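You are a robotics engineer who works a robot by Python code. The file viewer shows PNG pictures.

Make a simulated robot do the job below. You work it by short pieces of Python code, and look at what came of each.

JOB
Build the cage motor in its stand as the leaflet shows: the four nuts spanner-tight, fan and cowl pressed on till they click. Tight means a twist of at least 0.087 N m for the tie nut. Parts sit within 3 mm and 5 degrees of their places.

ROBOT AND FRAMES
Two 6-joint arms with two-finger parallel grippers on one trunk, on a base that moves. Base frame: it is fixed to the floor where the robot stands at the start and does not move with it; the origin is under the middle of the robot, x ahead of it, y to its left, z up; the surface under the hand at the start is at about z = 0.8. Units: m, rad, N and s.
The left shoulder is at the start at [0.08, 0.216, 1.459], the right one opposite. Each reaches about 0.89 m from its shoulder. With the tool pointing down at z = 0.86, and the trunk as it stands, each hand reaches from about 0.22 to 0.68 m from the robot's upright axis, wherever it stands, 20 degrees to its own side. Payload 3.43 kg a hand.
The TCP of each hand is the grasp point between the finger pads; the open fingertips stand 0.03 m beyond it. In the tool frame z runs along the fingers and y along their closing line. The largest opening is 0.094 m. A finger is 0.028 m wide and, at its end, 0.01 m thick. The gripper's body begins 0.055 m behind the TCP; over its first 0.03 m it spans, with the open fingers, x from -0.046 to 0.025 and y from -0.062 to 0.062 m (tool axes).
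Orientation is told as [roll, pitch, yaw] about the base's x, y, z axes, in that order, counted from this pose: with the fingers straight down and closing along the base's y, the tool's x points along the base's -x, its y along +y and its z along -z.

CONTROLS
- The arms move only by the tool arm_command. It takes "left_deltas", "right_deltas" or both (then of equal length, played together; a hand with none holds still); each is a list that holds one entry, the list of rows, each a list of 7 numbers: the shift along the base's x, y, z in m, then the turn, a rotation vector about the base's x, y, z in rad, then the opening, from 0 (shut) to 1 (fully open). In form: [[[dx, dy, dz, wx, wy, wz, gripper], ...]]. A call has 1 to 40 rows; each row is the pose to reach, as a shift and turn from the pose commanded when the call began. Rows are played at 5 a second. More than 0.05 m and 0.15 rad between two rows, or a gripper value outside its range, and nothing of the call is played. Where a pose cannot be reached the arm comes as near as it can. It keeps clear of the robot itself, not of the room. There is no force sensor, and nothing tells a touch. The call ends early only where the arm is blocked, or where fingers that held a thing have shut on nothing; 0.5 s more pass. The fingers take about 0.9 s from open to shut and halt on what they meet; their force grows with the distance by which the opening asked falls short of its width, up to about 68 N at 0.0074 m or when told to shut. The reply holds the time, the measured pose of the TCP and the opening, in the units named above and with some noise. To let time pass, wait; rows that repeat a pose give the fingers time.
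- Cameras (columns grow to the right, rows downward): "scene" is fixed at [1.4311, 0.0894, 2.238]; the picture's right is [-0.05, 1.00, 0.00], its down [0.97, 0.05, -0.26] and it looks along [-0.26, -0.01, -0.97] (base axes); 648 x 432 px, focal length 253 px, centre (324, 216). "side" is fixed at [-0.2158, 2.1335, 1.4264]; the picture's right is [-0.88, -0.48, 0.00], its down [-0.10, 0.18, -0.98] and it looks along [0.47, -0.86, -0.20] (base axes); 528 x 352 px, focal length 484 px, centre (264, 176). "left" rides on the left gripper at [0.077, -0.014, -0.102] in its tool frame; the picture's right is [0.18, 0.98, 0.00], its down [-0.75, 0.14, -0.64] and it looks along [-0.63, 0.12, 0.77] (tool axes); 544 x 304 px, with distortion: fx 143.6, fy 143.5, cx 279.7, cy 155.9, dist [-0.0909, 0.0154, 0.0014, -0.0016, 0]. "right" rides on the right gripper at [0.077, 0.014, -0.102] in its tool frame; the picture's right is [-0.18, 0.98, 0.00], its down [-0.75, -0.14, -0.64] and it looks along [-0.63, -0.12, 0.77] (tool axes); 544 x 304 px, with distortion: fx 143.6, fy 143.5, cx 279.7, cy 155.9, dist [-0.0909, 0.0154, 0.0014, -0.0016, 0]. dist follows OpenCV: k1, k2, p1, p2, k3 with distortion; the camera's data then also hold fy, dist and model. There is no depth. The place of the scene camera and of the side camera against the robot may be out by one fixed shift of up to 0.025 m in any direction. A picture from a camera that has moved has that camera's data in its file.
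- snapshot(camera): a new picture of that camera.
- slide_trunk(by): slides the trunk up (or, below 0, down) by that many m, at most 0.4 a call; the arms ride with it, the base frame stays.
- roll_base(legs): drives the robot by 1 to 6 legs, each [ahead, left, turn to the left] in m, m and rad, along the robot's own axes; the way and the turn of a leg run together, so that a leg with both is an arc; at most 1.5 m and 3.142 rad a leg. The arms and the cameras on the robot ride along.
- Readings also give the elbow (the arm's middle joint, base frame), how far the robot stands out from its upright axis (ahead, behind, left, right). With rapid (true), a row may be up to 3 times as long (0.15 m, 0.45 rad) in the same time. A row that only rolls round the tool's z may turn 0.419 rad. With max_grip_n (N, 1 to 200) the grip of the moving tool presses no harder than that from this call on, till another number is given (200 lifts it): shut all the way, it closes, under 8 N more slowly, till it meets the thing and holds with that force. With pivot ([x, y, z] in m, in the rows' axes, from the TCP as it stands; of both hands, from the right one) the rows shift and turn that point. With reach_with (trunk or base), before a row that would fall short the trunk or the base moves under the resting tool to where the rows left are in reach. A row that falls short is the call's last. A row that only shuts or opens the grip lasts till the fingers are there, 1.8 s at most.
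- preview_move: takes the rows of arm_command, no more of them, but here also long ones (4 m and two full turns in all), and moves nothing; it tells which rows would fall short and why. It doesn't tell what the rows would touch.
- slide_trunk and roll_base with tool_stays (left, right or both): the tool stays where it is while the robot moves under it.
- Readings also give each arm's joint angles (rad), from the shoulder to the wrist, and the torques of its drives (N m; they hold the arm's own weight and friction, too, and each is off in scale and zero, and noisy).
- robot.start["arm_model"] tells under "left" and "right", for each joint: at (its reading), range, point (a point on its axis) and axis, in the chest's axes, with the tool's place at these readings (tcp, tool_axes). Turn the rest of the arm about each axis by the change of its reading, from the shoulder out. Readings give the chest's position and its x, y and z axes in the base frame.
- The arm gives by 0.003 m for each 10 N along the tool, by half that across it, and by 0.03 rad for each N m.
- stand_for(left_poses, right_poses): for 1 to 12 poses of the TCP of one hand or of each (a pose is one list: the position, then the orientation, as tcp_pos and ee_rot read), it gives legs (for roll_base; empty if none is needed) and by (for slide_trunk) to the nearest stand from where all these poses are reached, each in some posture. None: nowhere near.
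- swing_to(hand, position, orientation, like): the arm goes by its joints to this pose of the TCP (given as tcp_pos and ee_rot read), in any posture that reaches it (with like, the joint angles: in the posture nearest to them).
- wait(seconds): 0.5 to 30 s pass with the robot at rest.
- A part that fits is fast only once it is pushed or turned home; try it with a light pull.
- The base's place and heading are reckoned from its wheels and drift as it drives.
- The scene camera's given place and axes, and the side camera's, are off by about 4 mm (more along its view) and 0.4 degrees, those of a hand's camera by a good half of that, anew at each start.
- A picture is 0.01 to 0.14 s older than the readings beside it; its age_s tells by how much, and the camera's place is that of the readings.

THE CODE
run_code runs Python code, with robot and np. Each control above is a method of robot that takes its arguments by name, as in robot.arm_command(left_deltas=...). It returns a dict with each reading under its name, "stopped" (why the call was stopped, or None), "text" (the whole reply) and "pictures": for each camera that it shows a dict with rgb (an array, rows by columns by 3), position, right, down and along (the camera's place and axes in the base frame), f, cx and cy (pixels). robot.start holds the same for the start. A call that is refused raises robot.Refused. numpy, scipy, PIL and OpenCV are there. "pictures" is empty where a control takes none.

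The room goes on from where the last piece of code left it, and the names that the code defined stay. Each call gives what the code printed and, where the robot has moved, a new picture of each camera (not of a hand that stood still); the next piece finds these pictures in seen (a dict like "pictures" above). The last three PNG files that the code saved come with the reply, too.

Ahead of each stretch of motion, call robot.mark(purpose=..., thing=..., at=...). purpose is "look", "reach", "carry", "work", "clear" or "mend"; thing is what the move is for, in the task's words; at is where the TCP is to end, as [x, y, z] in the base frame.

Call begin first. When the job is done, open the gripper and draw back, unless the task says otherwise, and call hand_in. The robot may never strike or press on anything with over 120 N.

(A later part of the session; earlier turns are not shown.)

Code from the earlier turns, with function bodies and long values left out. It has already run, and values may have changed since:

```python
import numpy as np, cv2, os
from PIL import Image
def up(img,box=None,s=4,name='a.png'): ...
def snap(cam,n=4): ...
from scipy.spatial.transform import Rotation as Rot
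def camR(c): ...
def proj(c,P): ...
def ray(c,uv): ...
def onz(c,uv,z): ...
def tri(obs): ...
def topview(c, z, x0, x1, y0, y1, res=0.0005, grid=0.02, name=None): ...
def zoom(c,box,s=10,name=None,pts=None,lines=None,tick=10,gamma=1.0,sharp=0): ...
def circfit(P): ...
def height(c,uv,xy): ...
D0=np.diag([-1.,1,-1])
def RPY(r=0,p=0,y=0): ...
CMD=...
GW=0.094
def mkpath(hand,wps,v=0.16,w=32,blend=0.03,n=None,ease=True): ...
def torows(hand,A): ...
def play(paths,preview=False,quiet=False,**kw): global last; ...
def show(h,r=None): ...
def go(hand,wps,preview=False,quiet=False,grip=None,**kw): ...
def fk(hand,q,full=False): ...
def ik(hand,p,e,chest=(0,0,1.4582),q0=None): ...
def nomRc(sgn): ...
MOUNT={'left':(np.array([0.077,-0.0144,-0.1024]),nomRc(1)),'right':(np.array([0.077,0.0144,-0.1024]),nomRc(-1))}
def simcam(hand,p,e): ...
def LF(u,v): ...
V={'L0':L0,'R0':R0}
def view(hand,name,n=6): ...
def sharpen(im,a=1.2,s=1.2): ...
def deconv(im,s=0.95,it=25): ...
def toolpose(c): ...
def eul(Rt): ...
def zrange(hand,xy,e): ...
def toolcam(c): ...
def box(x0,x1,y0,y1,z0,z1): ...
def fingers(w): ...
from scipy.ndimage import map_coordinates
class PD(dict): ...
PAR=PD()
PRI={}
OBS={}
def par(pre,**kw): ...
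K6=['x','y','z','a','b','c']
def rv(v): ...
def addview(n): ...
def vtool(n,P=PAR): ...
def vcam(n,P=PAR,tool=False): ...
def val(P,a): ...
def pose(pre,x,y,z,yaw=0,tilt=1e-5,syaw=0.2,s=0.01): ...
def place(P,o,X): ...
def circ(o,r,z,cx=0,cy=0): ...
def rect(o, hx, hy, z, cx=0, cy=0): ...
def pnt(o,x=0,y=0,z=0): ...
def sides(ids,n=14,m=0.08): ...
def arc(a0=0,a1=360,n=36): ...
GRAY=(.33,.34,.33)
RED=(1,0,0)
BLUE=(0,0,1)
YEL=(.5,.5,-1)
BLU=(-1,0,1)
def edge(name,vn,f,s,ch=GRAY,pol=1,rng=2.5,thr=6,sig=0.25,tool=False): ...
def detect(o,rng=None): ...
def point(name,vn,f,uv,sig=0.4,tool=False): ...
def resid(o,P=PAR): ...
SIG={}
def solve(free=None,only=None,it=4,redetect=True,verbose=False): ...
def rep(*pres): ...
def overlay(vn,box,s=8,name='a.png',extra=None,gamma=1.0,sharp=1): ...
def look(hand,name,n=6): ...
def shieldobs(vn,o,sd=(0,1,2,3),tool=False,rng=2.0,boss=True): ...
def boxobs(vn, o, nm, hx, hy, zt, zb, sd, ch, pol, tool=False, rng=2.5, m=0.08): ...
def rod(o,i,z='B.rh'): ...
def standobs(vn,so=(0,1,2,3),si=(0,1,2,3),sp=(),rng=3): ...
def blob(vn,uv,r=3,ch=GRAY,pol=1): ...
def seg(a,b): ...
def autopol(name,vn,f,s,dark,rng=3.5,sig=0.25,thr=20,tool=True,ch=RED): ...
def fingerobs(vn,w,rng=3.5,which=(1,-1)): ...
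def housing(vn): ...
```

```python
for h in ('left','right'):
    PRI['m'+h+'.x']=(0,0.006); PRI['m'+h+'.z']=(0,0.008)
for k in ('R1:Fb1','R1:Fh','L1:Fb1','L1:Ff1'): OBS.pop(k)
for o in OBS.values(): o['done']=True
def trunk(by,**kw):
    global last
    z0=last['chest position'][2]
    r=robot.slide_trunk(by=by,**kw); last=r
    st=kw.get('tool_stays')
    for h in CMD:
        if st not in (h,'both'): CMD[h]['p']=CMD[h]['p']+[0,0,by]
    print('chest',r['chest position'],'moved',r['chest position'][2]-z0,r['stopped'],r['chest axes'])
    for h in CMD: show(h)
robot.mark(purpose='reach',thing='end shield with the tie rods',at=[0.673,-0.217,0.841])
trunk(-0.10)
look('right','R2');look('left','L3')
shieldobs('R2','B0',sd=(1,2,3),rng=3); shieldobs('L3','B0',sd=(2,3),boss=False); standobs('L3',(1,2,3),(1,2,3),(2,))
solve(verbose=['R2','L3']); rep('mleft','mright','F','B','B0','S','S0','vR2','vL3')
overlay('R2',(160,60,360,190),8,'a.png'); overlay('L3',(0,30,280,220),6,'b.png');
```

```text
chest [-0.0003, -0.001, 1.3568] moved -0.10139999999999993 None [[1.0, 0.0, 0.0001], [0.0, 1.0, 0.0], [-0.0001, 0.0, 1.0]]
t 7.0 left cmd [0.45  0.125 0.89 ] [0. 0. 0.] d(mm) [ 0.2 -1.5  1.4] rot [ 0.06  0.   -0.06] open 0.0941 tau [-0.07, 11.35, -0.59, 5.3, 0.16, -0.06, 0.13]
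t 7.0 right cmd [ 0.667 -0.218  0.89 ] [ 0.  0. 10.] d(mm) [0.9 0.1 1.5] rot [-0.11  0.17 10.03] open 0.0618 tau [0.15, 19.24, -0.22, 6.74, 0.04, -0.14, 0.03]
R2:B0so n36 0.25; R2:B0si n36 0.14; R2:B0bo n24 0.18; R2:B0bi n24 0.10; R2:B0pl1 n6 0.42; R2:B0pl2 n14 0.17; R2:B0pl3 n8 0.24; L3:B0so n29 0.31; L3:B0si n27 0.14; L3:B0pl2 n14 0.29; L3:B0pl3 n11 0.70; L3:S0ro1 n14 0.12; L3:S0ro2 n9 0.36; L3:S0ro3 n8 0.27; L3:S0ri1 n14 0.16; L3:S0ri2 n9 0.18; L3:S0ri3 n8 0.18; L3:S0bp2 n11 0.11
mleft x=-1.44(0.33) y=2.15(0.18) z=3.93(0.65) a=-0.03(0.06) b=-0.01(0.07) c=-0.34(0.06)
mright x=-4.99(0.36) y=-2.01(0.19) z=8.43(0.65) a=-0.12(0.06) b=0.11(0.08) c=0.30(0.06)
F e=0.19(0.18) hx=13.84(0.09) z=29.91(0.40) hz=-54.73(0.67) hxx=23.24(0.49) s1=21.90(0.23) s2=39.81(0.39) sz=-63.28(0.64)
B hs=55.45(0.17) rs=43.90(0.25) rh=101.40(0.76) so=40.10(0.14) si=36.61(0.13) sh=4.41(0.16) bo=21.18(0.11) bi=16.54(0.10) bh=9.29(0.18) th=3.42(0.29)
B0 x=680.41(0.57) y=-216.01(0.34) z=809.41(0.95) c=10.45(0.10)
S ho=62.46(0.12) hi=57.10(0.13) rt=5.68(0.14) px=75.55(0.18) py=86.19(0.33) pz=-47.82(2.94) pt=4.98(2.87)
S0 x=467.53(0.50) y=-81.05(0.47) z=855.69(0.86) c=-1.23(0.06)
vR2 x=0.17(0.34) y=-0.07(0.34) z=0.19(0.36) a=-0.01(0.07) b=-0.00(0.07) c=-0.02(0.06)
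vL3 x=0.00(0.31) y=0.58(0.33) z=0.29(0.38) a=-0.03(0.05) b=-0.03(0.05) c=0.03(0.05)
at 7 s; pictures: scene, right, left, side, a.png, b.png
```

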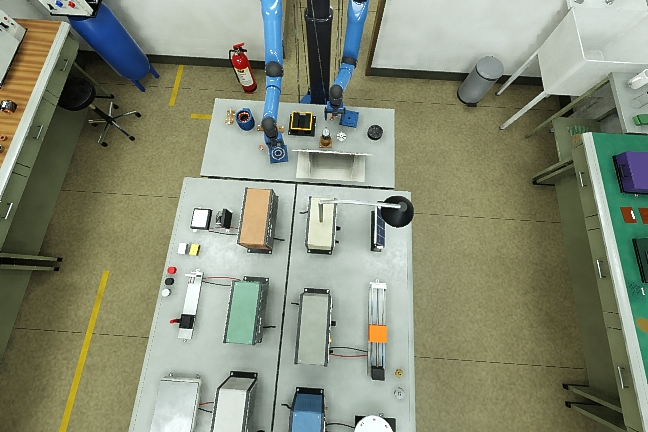

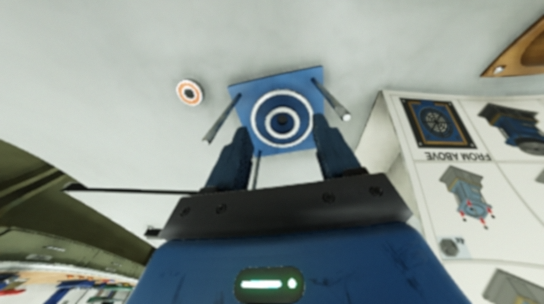

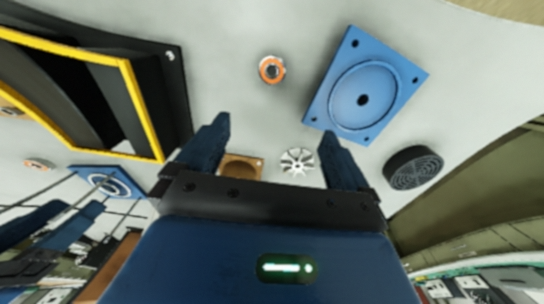

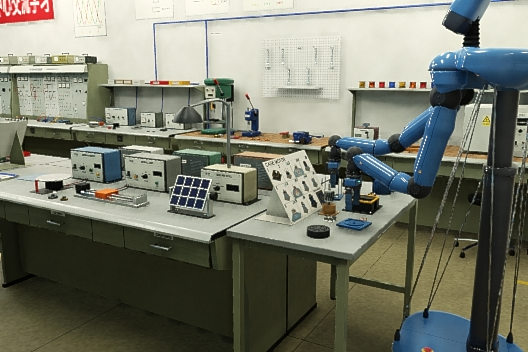

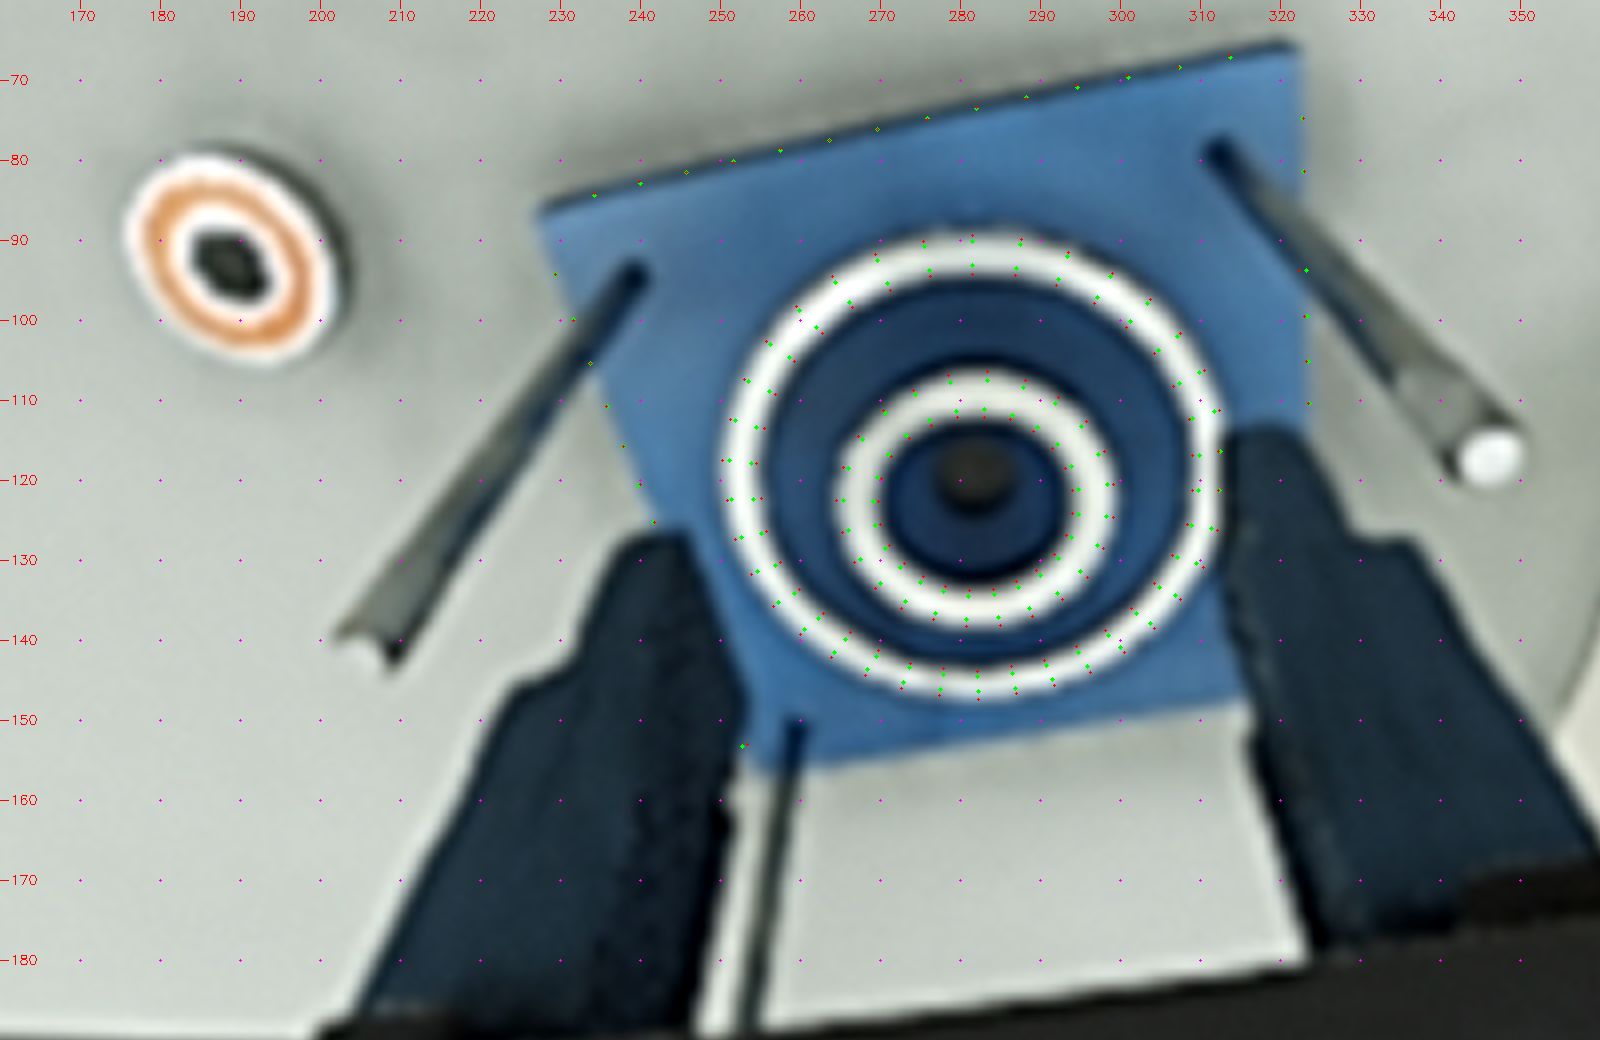

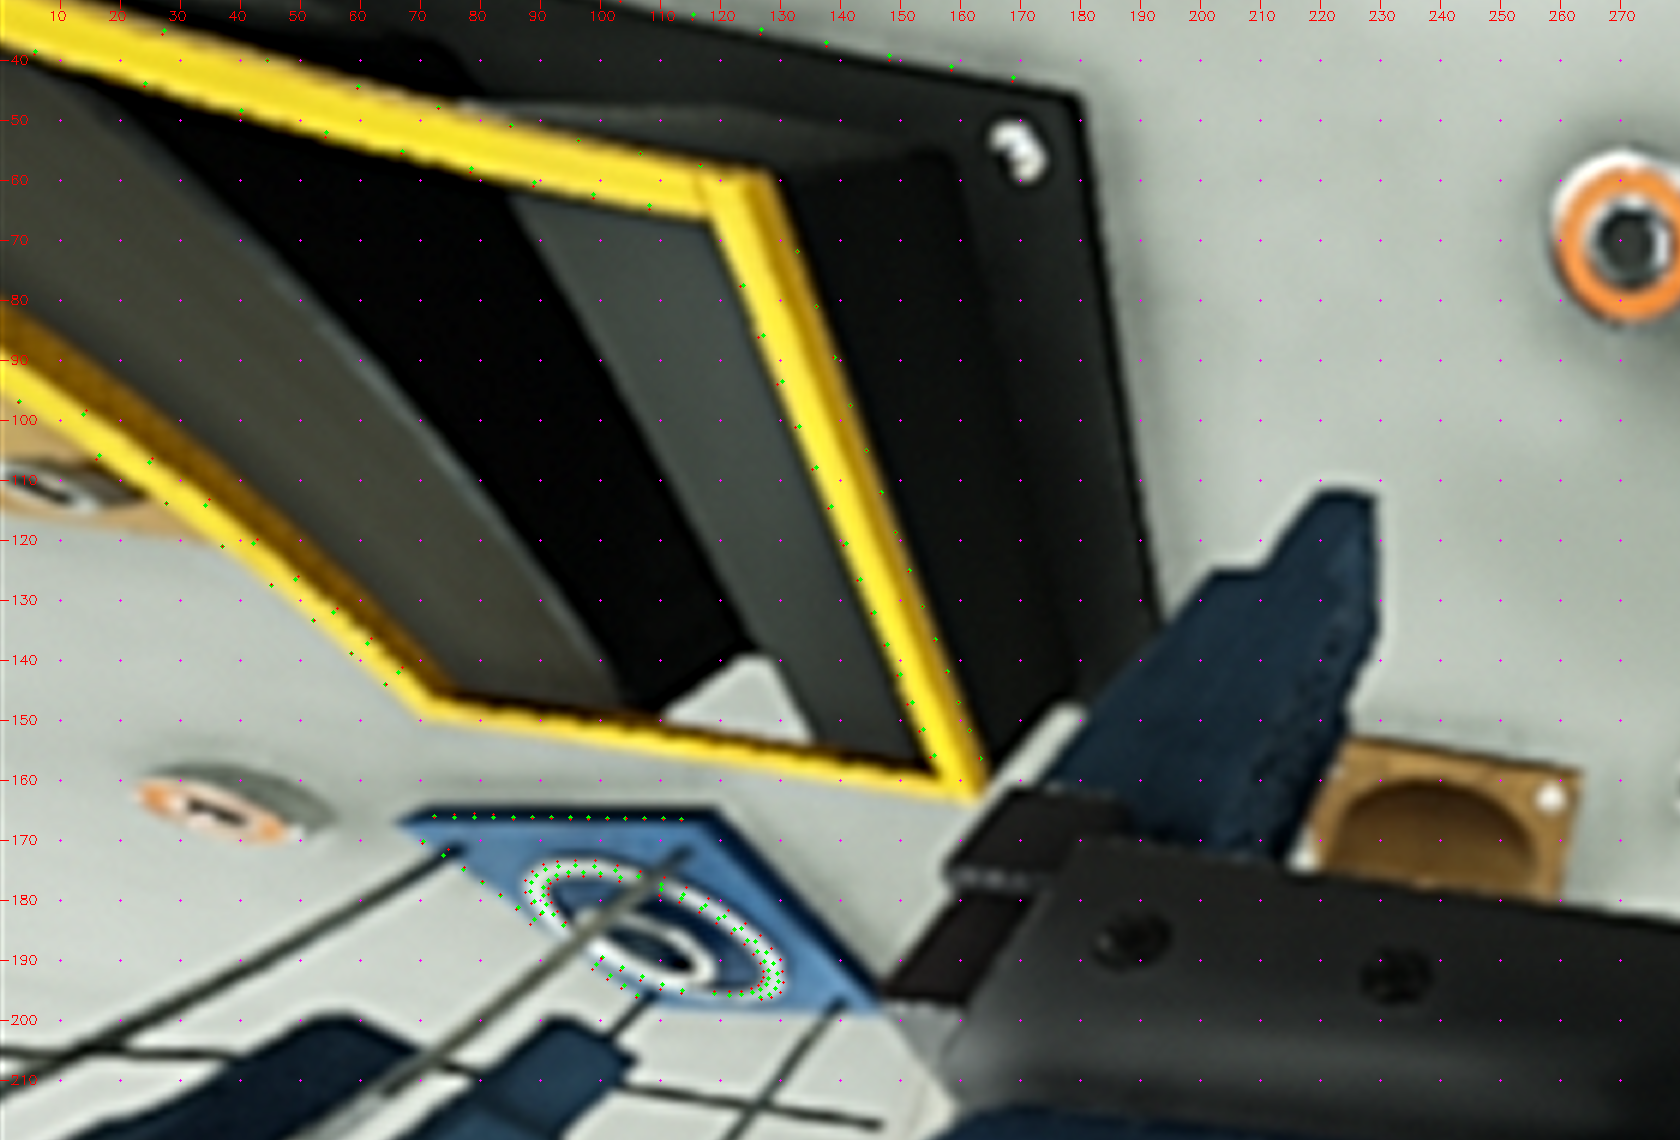

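```python
CHEST=np.array([0,-0.0002,1.3582])
def addview(n):
    c=V[n]; p,Rt=toolpose(c)
    a,b=fk(c['hand'],c['q']); ch=c.setdefault('chn',CHEST.copy())
    if np.abs(ch-c['chest']).max()>0.003: print('chest differs',c['chest'],ch); ch=np.array(c['chest'])
    a=a+ch
    p=0.15*p+0.15*np.array(c['tcp'])+0.7*a; Rt=Rot.from_matrix([Rt,b]).mean([.3,.7]).as_matrix()
    c['T']=(p,Rt); c['fk']=(a,b); par('v'+n,**{k:(0,0.0004 if i<3 else 0.0012) for i,k in enumerate(K6)})
for n in V:
    V[n]['chn']=CHEST+[0,0,0 if n in ('R2','L3') else 0.1]; addview(n)
def plateobs(vn,o,sd,tool=False,rng=2.5,pre='B',m=0.08):
    cp=rv([0,0,-PAR[o+'.c']])@(vcam(vn,tool=tool)['position']-[PAR[o+'.'+k] for k in 'xyz']); a=PAR[pre+'.hs']; h=pre+'.hs'
    fc=[cp[0]-a,cp[1]-a,-cp[0]-a,-cp[1]-a]
    for i in sd:
        OBS.pop(vn+':'+o+'pl'+str(i),None)
        if fc[i]>0.02:
            edge(o+'pl'+str(i),vn,rect(o,h,h,lambda P:-P[pre+'.th']),sides([i],m=m),RED,-1,rng,tool=tool)
        else: edge(o+'pl'+str(i),vn,rect(o,h,h,0),sides([i],m=m),BLU,1,rng,tool=tool)
par('B',th=(0.008,0.002))
for vn,sd in (('L0',(0,1,2,3)),('L2',(0,1,2,3)),('R1',(0,1,2,3)),('R2',(0,1,2,3)),('L3',(0,1,2))): plateobs(vn,'B0',sd)
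OBS.pop('L3:B0pl3')
point('B0tip1','R2',rod('B0',1),blob('R2',(346.3,117.2),5))
solve(); rep('mleft','mright','cam','armL','F','B','B0','S0',*['v'+k for k in V])
def freeze():
    for o in OBS.values(): o['done']=True
freeze()
def xyz(o): return np.array([PAR[o+'.'+k] for k in 'xyz'])
yw=np.degrees(PAR['B0.c']); tgt=xyz('B0')+RPY(0,0,yw).apply([-0.0065,0,0.029]); print(tgt,yw)
go('right',[(tgt+[0,0,0.022],(0,0,yw),0.094),(tgt,)],v=0.04,blend=0.012)
look('right','R3')
shieldobs('R3','B0',sd=(),rng=3); plateobs('R3','B0',(2,))
solve(verbose=['R3']); rep('mright','B','B0','vR3'); print(vtool('R3')[0])
overlay('R3',(160,60,400,200),7,'a.png');
```

```text
mleft x=-1.49(0.33) y=2.28(0.17) z=3.80(0.65) a=0.02(0.05) b=0.05(0.06) c=-0.31(0.05)
mright x=-4.87(0.35) y=-2.16(0.18) z=8.28(0.65) a=-0.15(0.06) b=0.10(0.07) c=0.25(0.06)
cam du=-0.53(0.08) dv=-0.49(0.09) bias=0.58(0.04)
armL x=0.57(0.53) y=0.09(0.66) z=0.19(0.49)
F e=0.40(0.18) hx=13.75(0.09) z=29.91(0.40) hz=-55.13(0.67) hxx=23.56(0.49) s1=21.78(0.23) s2=39.61(0.38) sz=-63.55(0.64)
B hs=56.37(0.16) rs=44.04(0.19) rh=103.53(0.54) so=40.54(0.13) si=36.38(0.12) sh=5.63(0.17) bo=21.58(0.10) bi=16.31(0.10) bh=10.51(0.18) th=8.85(0.28)
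B0 x=680.37(0.51) y=-215.79(0.29) z=807.81(0.91) c=10.65(0.09)
S0 x=467.81(0.47) y=-80.59(0.43) z=855.31(0.82) c=-1.24(0.06)
vL0 x=0.21(0.28) y=-0.42(0.26) z=-0.21(0.32) a=0.02(0.05) b=0.05(0.05) c=0.03(0.04)
vR0 x=0.18(0.34) y=0.21(0.36) z=0.06(0.34) a=-0.02(0.06) b=0.03(0.06) c=0.03(0.06)
vL1 x=0.00(0.00) y=0.00(0.00) z=0.00(0.00) a=0.00(0.00) b=0.00(0.00) c=0.00(0.00)
vR1 x=-0.18(0.29) y=0.10(0.29) z=0.08(0.32) a=0.02(0.06) b=-0.02(0.06) c=-0.01(0.06)
vL2 x=-0.08(0.26) y=0.05(0.26) z=0.40(0.30) a=-0.01(0.05) b=-0.02(0.05) c=-0.01(0.04)
vR2 x=-0.15(0.29) y=-0.34(0.28) z=-0.10(0.30) a=-0.01(0.06) b=-0.02(0.06) c=0.02(0.06)
vL3 x=-0.04(0.26) y=0.38(0.28) z=-0.17(0.32) a=-0.02(0.05) b=-0.01(0.05) c=-0.01(0.04)
[ 0.674  -0.217   0.8368] 10.6538904403306
t 9.2 right cmd [ 0.674  -0.217   0.8368] [ 0.   0.  10.7] d(mm) [ 1.  -0.6  2.6] rot [ 0.   -0.23 10.54] open 0.0929 tau [0.7, 17.18, -0.2, 5.05, -0.23, -0.27, 0.05]
R3:B0so n34 0.28; R3:B0si n36 0.20; R3:B0bo n24 0.21; R3:B0bi n24 0.23; R3:B0pl2 n14 0.11
mright x=-4.82(0.35) y=-2.20(0.17) z=8.30(0.65) a=-0.17(0.06) b=0.08(0.07) c=0.25(0.06)
B hs=56.23(0.15) rs=44.02(0.18) rh=103.14(0.51) so=40.50(0.11) si=36.44(0.10) sh=5.38(0.16) bo=21.57(0.08) bi=16.47(0.08) bh=10.40(0.17) th=9.24(0.26)
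B0 x=680.52(0.46) y=-215.80(0.24) z=808.39(0.84) c=10.62(0.09)
vR3 x=-0.44(0.25) y=0.05(0.24) z=-0.33(0.28) a=0.01(0.07) b=0.04(0.07) c=0.02(0.06)
[ 0.675  -0.2171  0.8401]
at 9 s; pictures: scene, right, side, a.png
```

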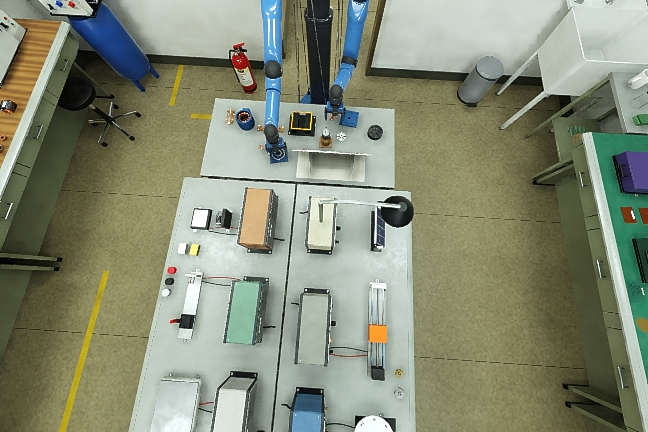

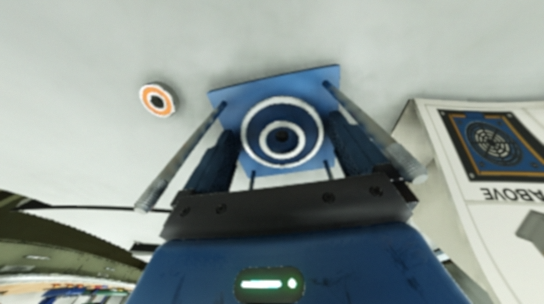

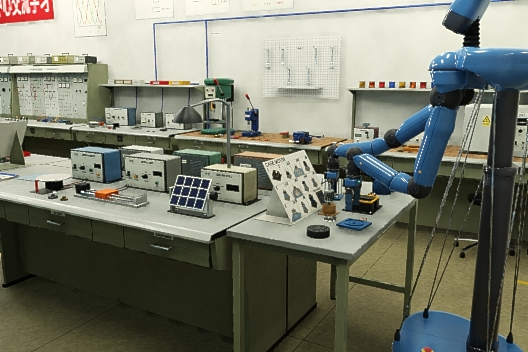

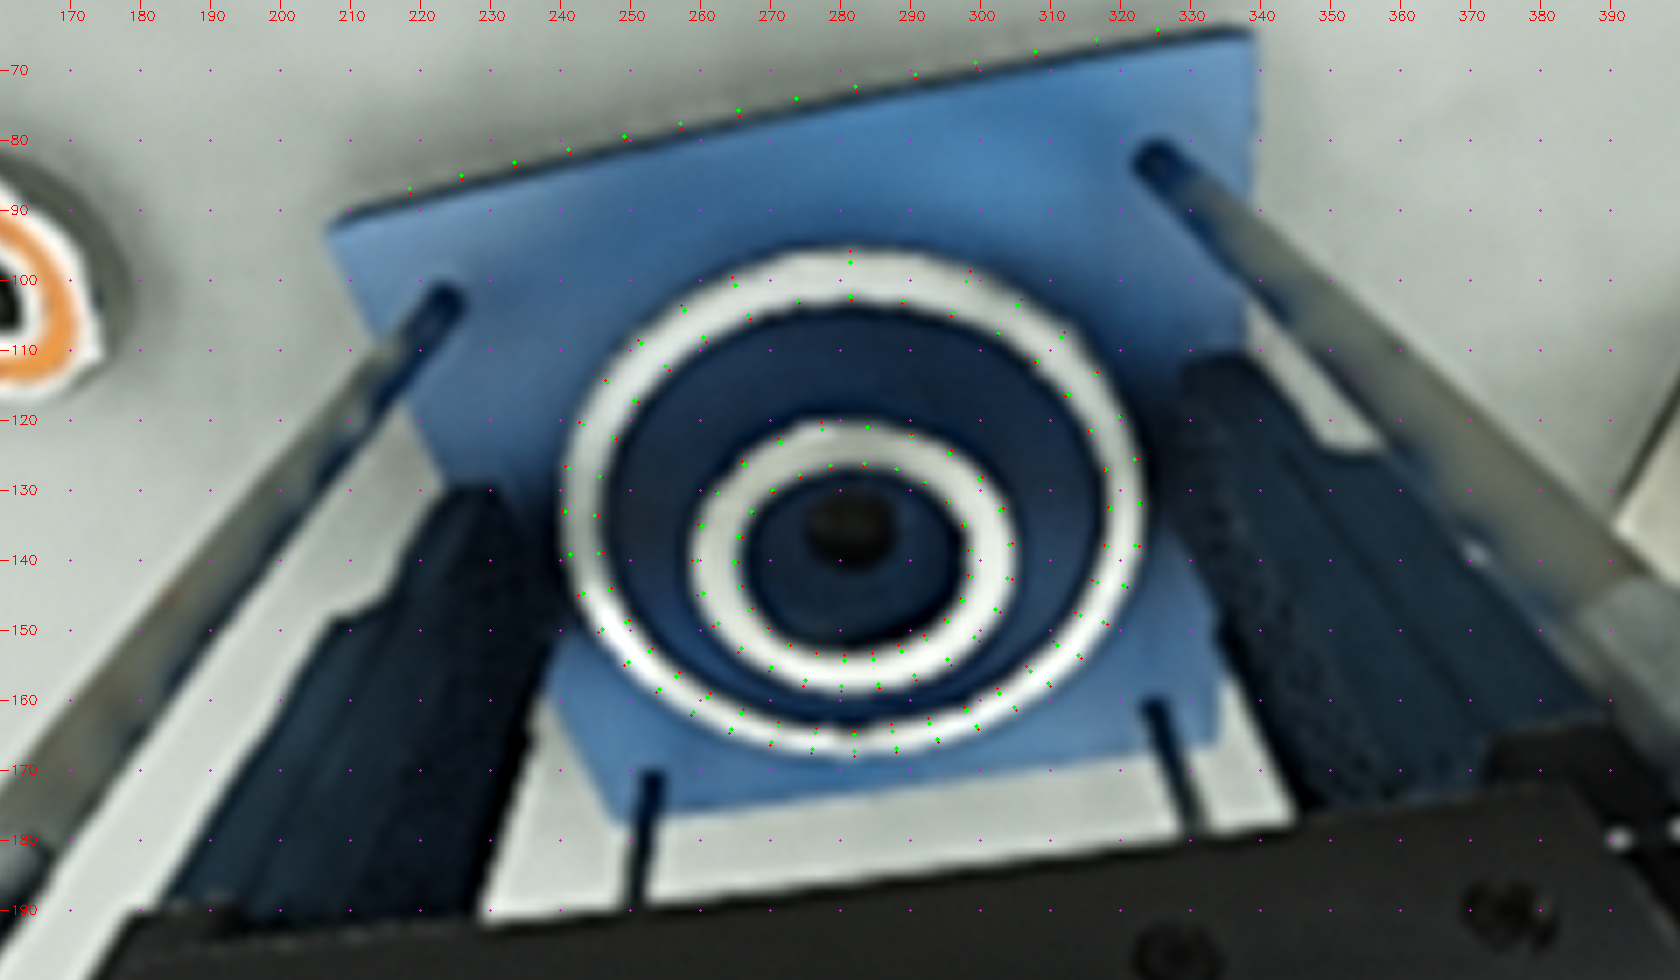

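```python
def grip(hand,w,force=None,dp=(0,0,0),quiet=False):
    c=CMD[hand]; k={} if force is None else {'max_grip_n':force}
    return play({hand:np.array([np.r_[c['p']+dp,c['e'],min(1,w/GW)]])},quiet=quiet,**k)
freeze()
r=grip('right',0,45)
assert 0.074<r['right_opening']<0.085
robot.mark(purpose='carry',thing='end shield with the tie rods',at=[0.462,-0.081,0.889])
trunk(0.10); CHEST[2]+=0.10
look('right','R4'); 
zoom(V['R4'],(110,50,450,230),5,'a.png',sharp=1);
```

```text
t 10.2 right cmd [ 0.674  -0.217   0.8368] [ 0.   0.  10.7] d(mm) [ 0.7 -0.5  2.7] rot [ 0.    0.   10.37] open 0.0828 tau [-0.17, 17.2, -0.15, 5.74, -0.04, -0.11, 0.1]
chest [0.0013, 0.0004, 1.4576] moved 0.10089999999999999 None [[1.0, 0.0, -0.0011], [0.0, 1.0, 0.0002], [0.0011, -0.0002, 1.0]]
t 12.1 left cmd [0.45  0.125 0.99 ] [0. 0. 0.] d(mm) [ 0.1  0.6 -1.7] rot [ 0.06  0.11 -0.06] open 0.0941 tau [-0.02, 12.25, -0.26, 6.07, 0.06, -0.27, 0.06]
t 12.1 right cmd [ 0.674  -0.217   0.9368] [ 0.   0.  10.7] d(mm) [ 1.  1. -0.] rot [ 0.11  0.34 10.37] open 0.0828 tau [0.11, 21.7, -0.19, 8.46, 0.02, -0.28, 0.03]
at 12 s; pictures: scene, right, left, side, a.png
```

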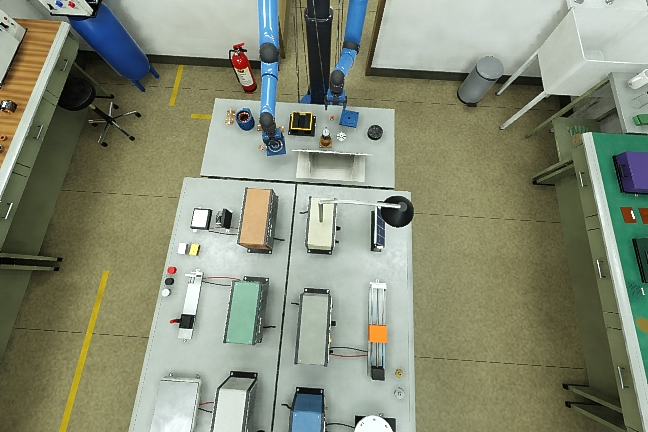

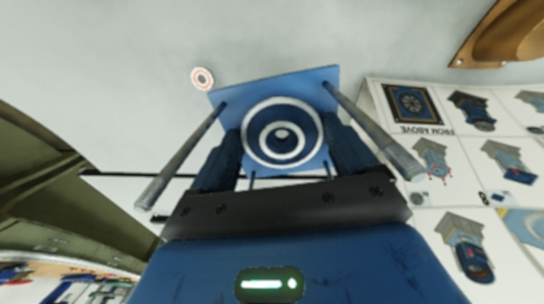

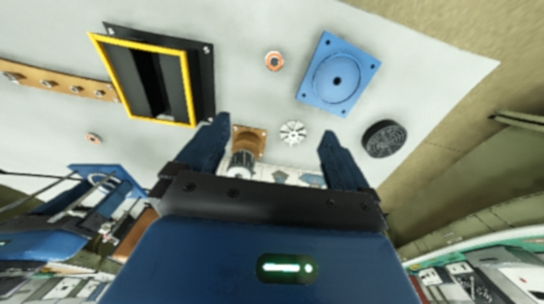

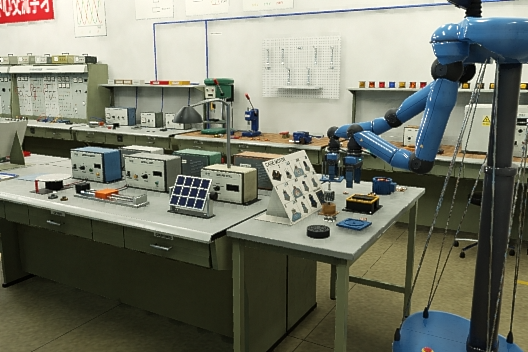

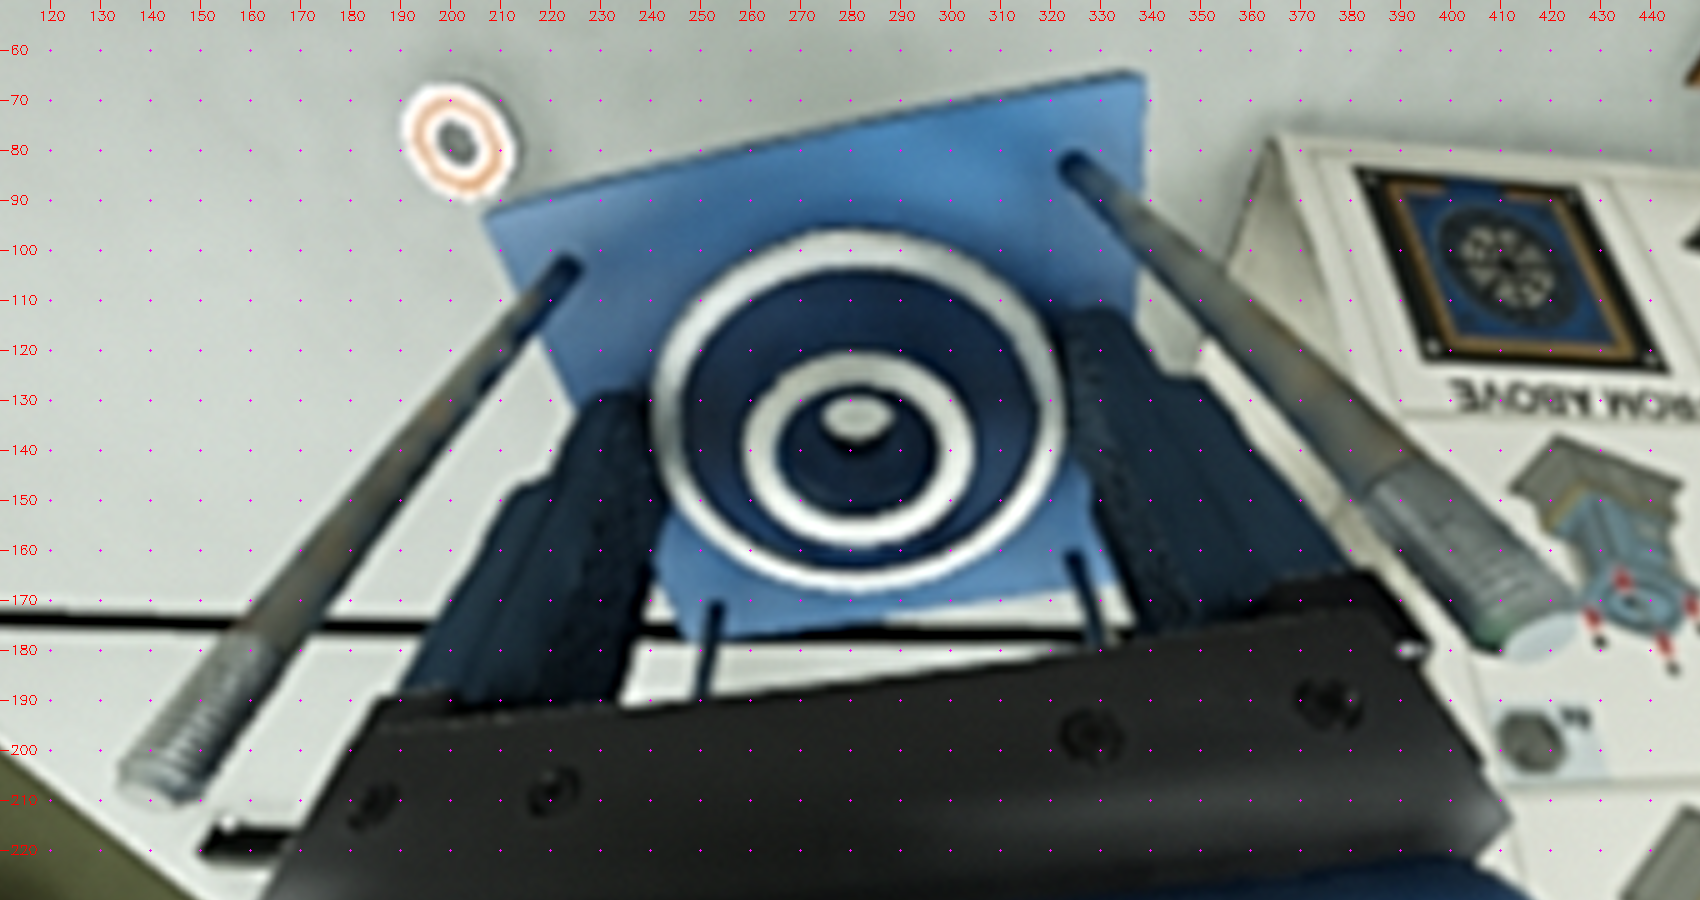

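```python
def vcam(n,P=PAR,tool=False):
    c=V[n]; h=c['hand']; t,Rc=MOUNT[h]; m=[P['m'+h+'.'+k] for k in K6]
    t=t+m[:3]; Rc=Rc@rv(m[3:]).T
    p,Rt=(np.zeros(3),D0) if tool=='H' else (np.zeros(3),np.eye(3)) if tool else vtool(n,P)
    A=Rc@Rt.T
    return dict(rgb=c['rgb'],f=c['f'],fy=c['fy'],dist=c['dist'],cx=c['cx']+P['cam.du'],cy=c['cy']+P['cam.dv'],position=p+Rt@t,right=A[0],down=A[1],along=A[2],hand=h)
pose('BH',0.0057,0,-0.0315,0.2,tilt=0.01)
shieldobs('R4','BH',sd=(),tool='H'); plateobs('R4','BH',(0,2),tool='H')
edge('BHpl1','R4',rect('BH','B.hs','B.hs',0),(1+np.linspace(.7,.95,8))/4,BLU,1,tool='H'); edge('BHpl3','R4',rect('BH','B.hs','B.hs',0),(3+np.linspace(.03,.35,10))/4,BLU,1,tool='H')
point('BHtip1','R4',rod('BH',1),(418,177),0.7,'H'); point('BHtip2','R4',rod('BH',2),(139.3,209.5),0.7,'H')
point('G1c','R4',pnt('G1'),(201.3,78.3))
solve(verbose=['R4']); rep('mright','B','BH','S','S0','vR4'); freeze()
def handfor(o,target,yaw):
    # hand pose that puts held object o at target with the given yaw (deg), level
    Ro=rv([PAR[o+'.a'],PAR[o+'.b'],0])@rv([0,0,PAR[o+'.c']]); Rh=rv([0,0,np.radians(yaw)])@Ro.T
    return np.array(target)-Rh@xyz(o),Rot.from_matrix(Rh).as_euler('xyz',degrees=True)
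p,e=handfor('BH',xyz('S0')+[0,0,0.008+0.012],np.degrees(PAR['S0.c'])); print(p,e)
go('right',[(p+[0.03,-0.02,0.03],e),(p,)])
look('right','R5');look('left','L4')
zoom(V['R5'],(160,40,400,200),7,'a.png',sharp=1);zoom(V['L4'],(20,0,240,160),7,'b.png',sharp=1);
```

```text
R4:BHso n35 0.30; R4:BHsi n35 0.18; R4:BHbo n24 0.20; R4:BHbi n24 0.17; R4:BHpl0 n13 0.52; R4:BHpl2 n14 0.12; R4:BHpl1 n6 0.35; R4:BHpl3 n8 0.28; R4:BHtip1 n2 0.25; R4:BHtip2 n2 0.22; R4:G1c n2 0.19
mright x=-4.89(0.34) y=-2.25(0.17) z=8.28(0.65) a=-0.18(0.06) b=0.11(0.07) c=0.24(0.06)
B hs=56.15(0.14) rs=43.84(0.14) rh=103.32(0.35) so=40.54(0.10) si=36.39(0.10) sh=5.28(0.13) bo=21.60(0.07) bi=16.46(0.07) bh=10.42(0.14) th=9.35(0.25)
BH x=6.04(0.36) y=-0.03(0.07) z=-32.11(0.73) c=0.12(0.11) a=-0.09(0.11) b=-0.41(0.10)
S ho=62.50(0.11) hi=56.93(0.11) rt=5.73(0.14) px=75.39(0.15) py=85.79(0.31) pz=-48.16(2.94) pt=5.01(2.87)
S0 x=467.92(0.45) y=-80.60(0.39) z=855.59(0.78) c=-1.25(0.06)
vR4 x=0.19(0.36) y=0.06(0.36) z=0.00(0.39) a=0.00(0.07) b=-0.01(0.07) c=0.01(0.07)
[ 0.4621 -0.0805  0.9077] [ 0.0892  0.4142 -1.3721]
t 14.6 right cmd [ 0.4621 -0.0805  0.9077] [ 0.1  0.4 -1.4] d(mm) [-0.3 -0.1  0.7] rot [ 0.    0.46 -1.43] open 0.0828 tau [-0.16, 12.11, -0.18, 8.52, 0.07, -0.21, 0.06]
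at 15 s; pictures: scene, right, side, a.png, b.png
```

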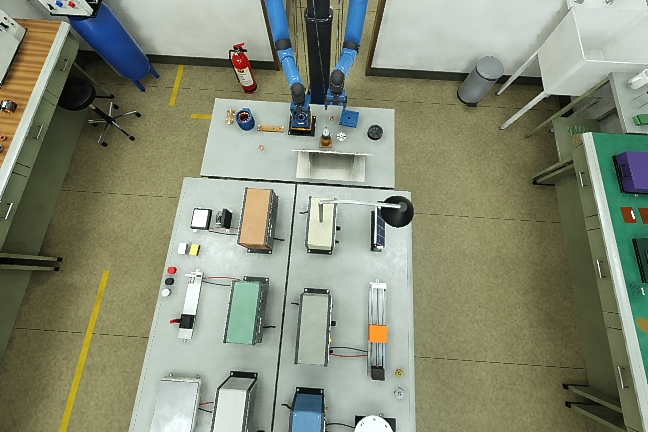

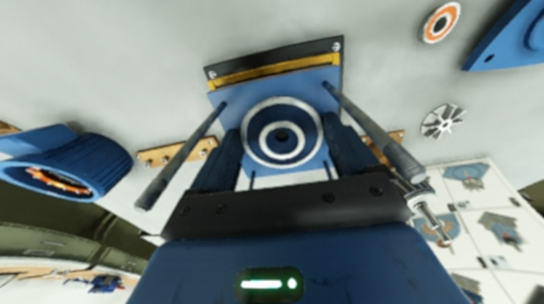

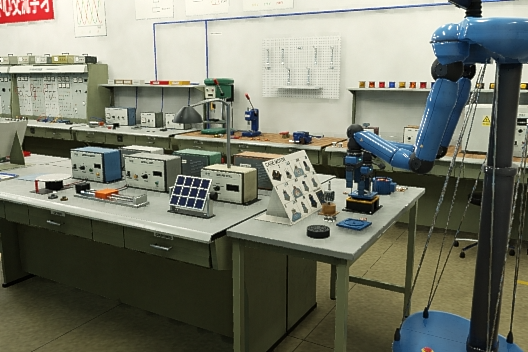

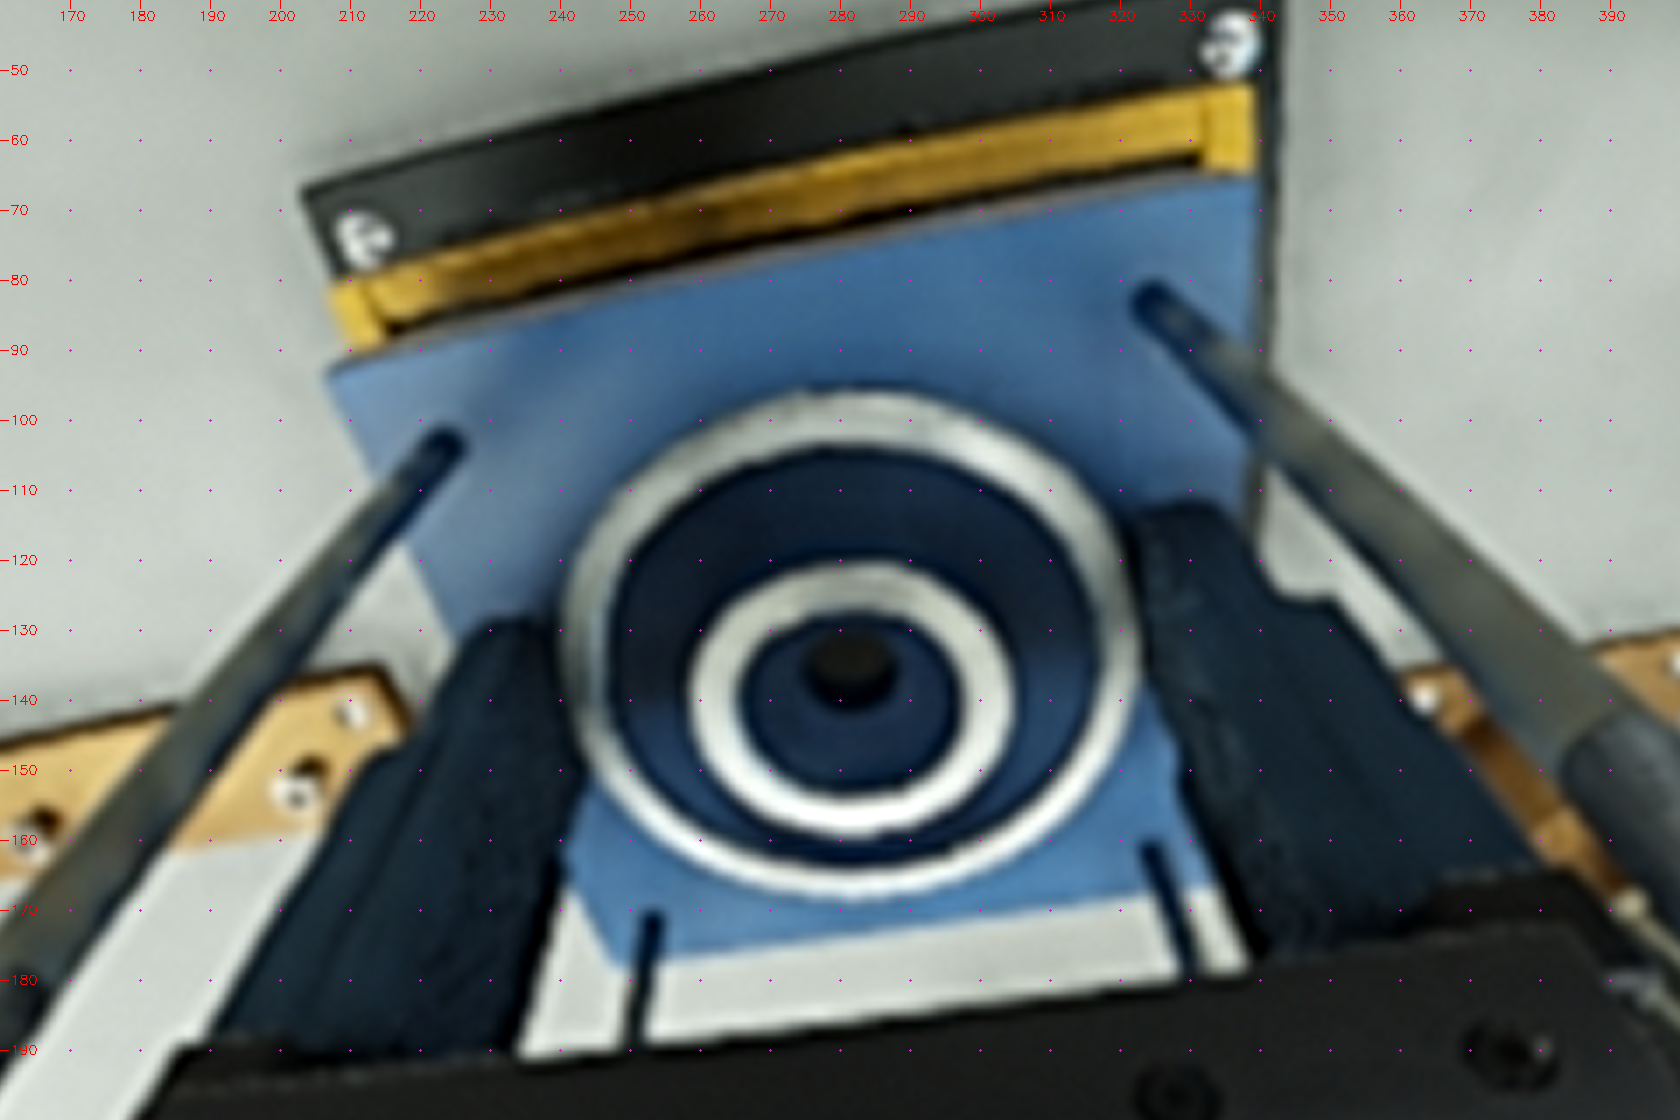

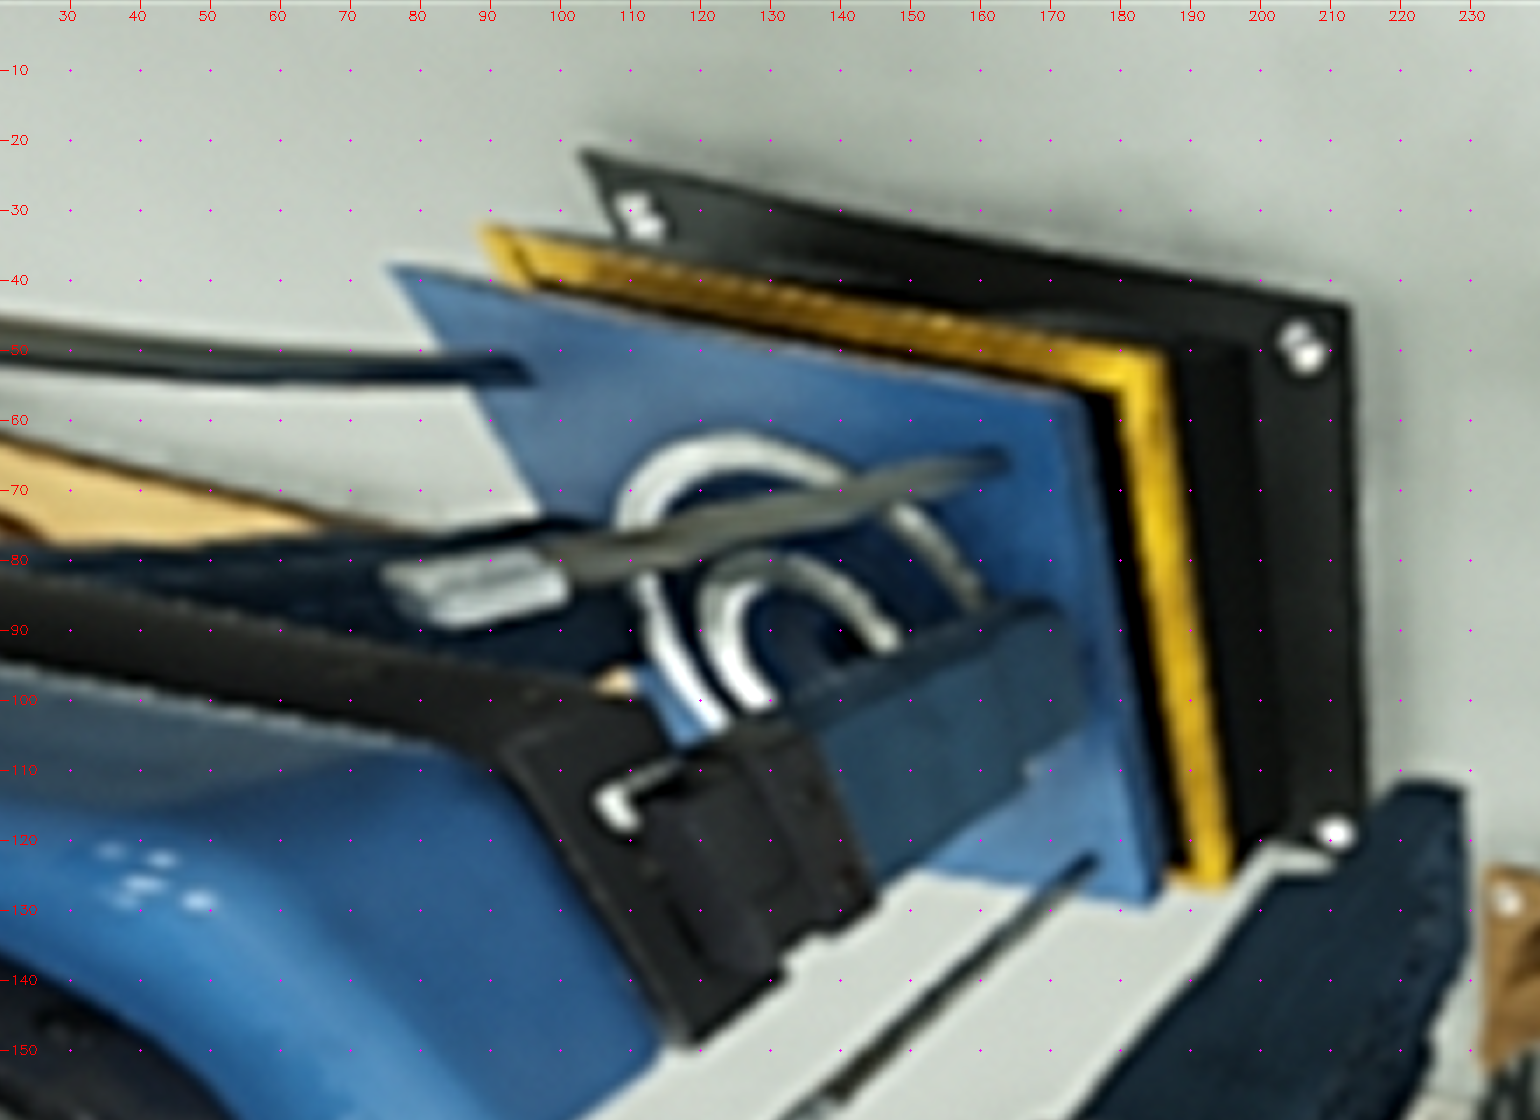

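```python
def held(o,oh,vn,tilt=0.02,syaw=0.2):
    p,Rt=vtool(vn); Rh=Rt@D0; Ro=Rh@rv([PAR[oh+'.a'],PAR[oh+'.b'],0])@rv([0,0,PAR[oh+'.c']])
    pose(o,*(p+Rh@xyz(oh)),np.degrees(np.arctan2(Ro[1,0],Ro[0,0])),tilt=tilt,syaw=syaw)
held('B1','BH','R5')
shieldobs('R5','B1',sd=())
edge('B1pl0','R5',rect('B1','B.hs','B.hs',0),sides([0],m=.15),BLU,1); edge('B1pl2','R5',rect('B1','B.hs','B.hs',0),sides([2]),BLU,1)
edge('B1pl1','R5',rect('B1','B.hs','B.hs',0),(1+np.linspace(.7,.95,8))/4,BLU,1); edge('B1pl3','R5',rect('B1','B.hs','B.hs',0),(3+np.linspace(.03,.35,10))/4,BLU,1)
point('B1tip1','R5',rod('B1',1),(418,177),0.7); point('B1tip2','R5',rod('B1',2),(139.3,209.5),0.7)
standobs('R5',(2,),(2,),(2,))
edge('S0ro1','R5',rect('S0','S.ho','S.ho',0),(1+np.linspace(.93,.99,4))/4,YEL,1); edge('S0ro3','R5',rect('S0','S.ho','S.ho',0),(3+np.linspace(.01,.06,4))/4,YEL,1)
edge('S0bp1','R5',rect('S0','S.px','S.py','S.pz'),(1+np.linspace(.55,.95,10))/4,GRAY,-1); edge('S0bp3','R5',rect('S0','S.px','S.py','S.pz'),(3+np.linspace(.02,.09,4))/4,GRAY,-1)
standobs('L4',(1,2),(1,2),(1,2))
edge('B1pl2','L4',rect('B1','B.hs','B.hs',0),sides([2]),BLU,1); edge('B1pl3','L4',rect('B1','B.hs','B.hs',0),(3+np.linspace(.03,.3,8))/4,BLU,1)
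edge('B1pl0','L4',rect('B1','B.hs','B.hs',0),np.linspace(.6,.97,8)/4,BLU,1); edge('B1pl1','L4',rect('B1','B.hs','B.hs',lambda P:-P['B.th']),sides([1]),BLU,1)
for nm,r_,z_,pl in (('so','B.so','B.sh',1),('si','B.si','B.sh',-1),('bo','B.bo','B.bh',1),('bi','B.bi','B.bh',-1)): edge('B1'+nm,'L4',circ('B1',r_,z_),arc(150,320,18),RED,pl,2)
point('G2c','R5',pnt('G2'),blob('R5',(441,23.5),6,GRAY,-1),1.0)
solve(verbose=['R5','L4']); rep('mright','mleft','B','S','S0','B1','vR5','vL4'); freeze()
print((xyz('B1')-xyz('S0'))*1000)
overlay('R5',(180,30,380,190),7,'a.png');overlay('L4',(60,10,230,140),8,'b.png');
```

```text
R5:B1so n32 0.31; R5:B1si n33 0.17; R5:B1bo n24 0.19; R5:B1bi n24 0.28; R5:B1pl0 n14 0.16; R5:B1pl2 n14 0.23; R5:B1pl1 n6 0.70; R5:B1pl3 n9 0.19; R5:B1tip1 n2 0.62; R5:B1tip2 n2 0.86; R5:S0ro2 n14 0.20; R5:S0ri2 n14 0.12; R5:S0bp2 n14 0.18; R5:S0ro1 n4 0.24; R5:S0ro3 n4 0.13; R5:S0bp1 n10 0.32; R5:S0bp3 n4 0.14; L4:S0ro1 n14 0.16; L4:S0ro2 n14 0.31; L4:S0ri1 n14 0.20; L4:S0ri2 n14 0.32; L4:S0bp1 n13 0.13; L4:S0bp2 n14 0.20; L4:B1pl2 n11 0.41; L4:B1pl3 n8 0.31; L4:B1pl0 n8 0.41; L4:B1pl1 n6 0.82; L4:B1so n14 0.56; L4:B1si n12 0.32; L4:B1bo n14 0.37; L4:B1bi n13 0.44; R5:G2c n2 0.30
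mright x=-4.77(0.34) y=-2.18(0.15) z=8.22(0.64) a=-0.15(0.05) b=0.08(0.06) c=0.22(0.06)
mleft x=-1.37(0.32) y=2.26(0.16) z=3.74(0.64) a=0.04(0.05) b=0.02(0.06) c=-0.34(0.05)
B hs=56.19(0.10) rs=44.07(0.12) rh=103.12(0.24) so=40.67(0.08) si=36.46(0.08) sh=5.19(0.09) bo=21.72(0.06) bi=16.49(0.06) bh=10.40(0.09) th=9.60(0.19)
S ho=62.58(0.09) hi=56.94(0.09) rt=5.65(0.13) px=75.16(0.13) py=85.45(0.27) pz=-49.24(0.61) pt=4.79(1.12)
S0 x=467.41(0.40) y=-80.40(0.28) z=855.54(0.74) c=-1.22(0.05)
B1 x=467.69(0.40) y=-81.03(0.27) z=876.59(0.75) c=-1.59(0.10) a=-0.32(0.11) b=0.36(0.09)
vR5 x=0.52(0.27) y=0.14(0.28) z=-0.08(0.26) a=-0.05(0.06) b=0.06(0.06) c=0.01(0.05)
vL4 x=0.47(0.27) y=-0.16(0.26) z=0.10(0.30) a=0.06(0.06) b=0.06(0.06) c=0.05(0.05)
[ 0.2751 -0.6352 21.0495]
at 15 s; pictures: a.png, b.png
```

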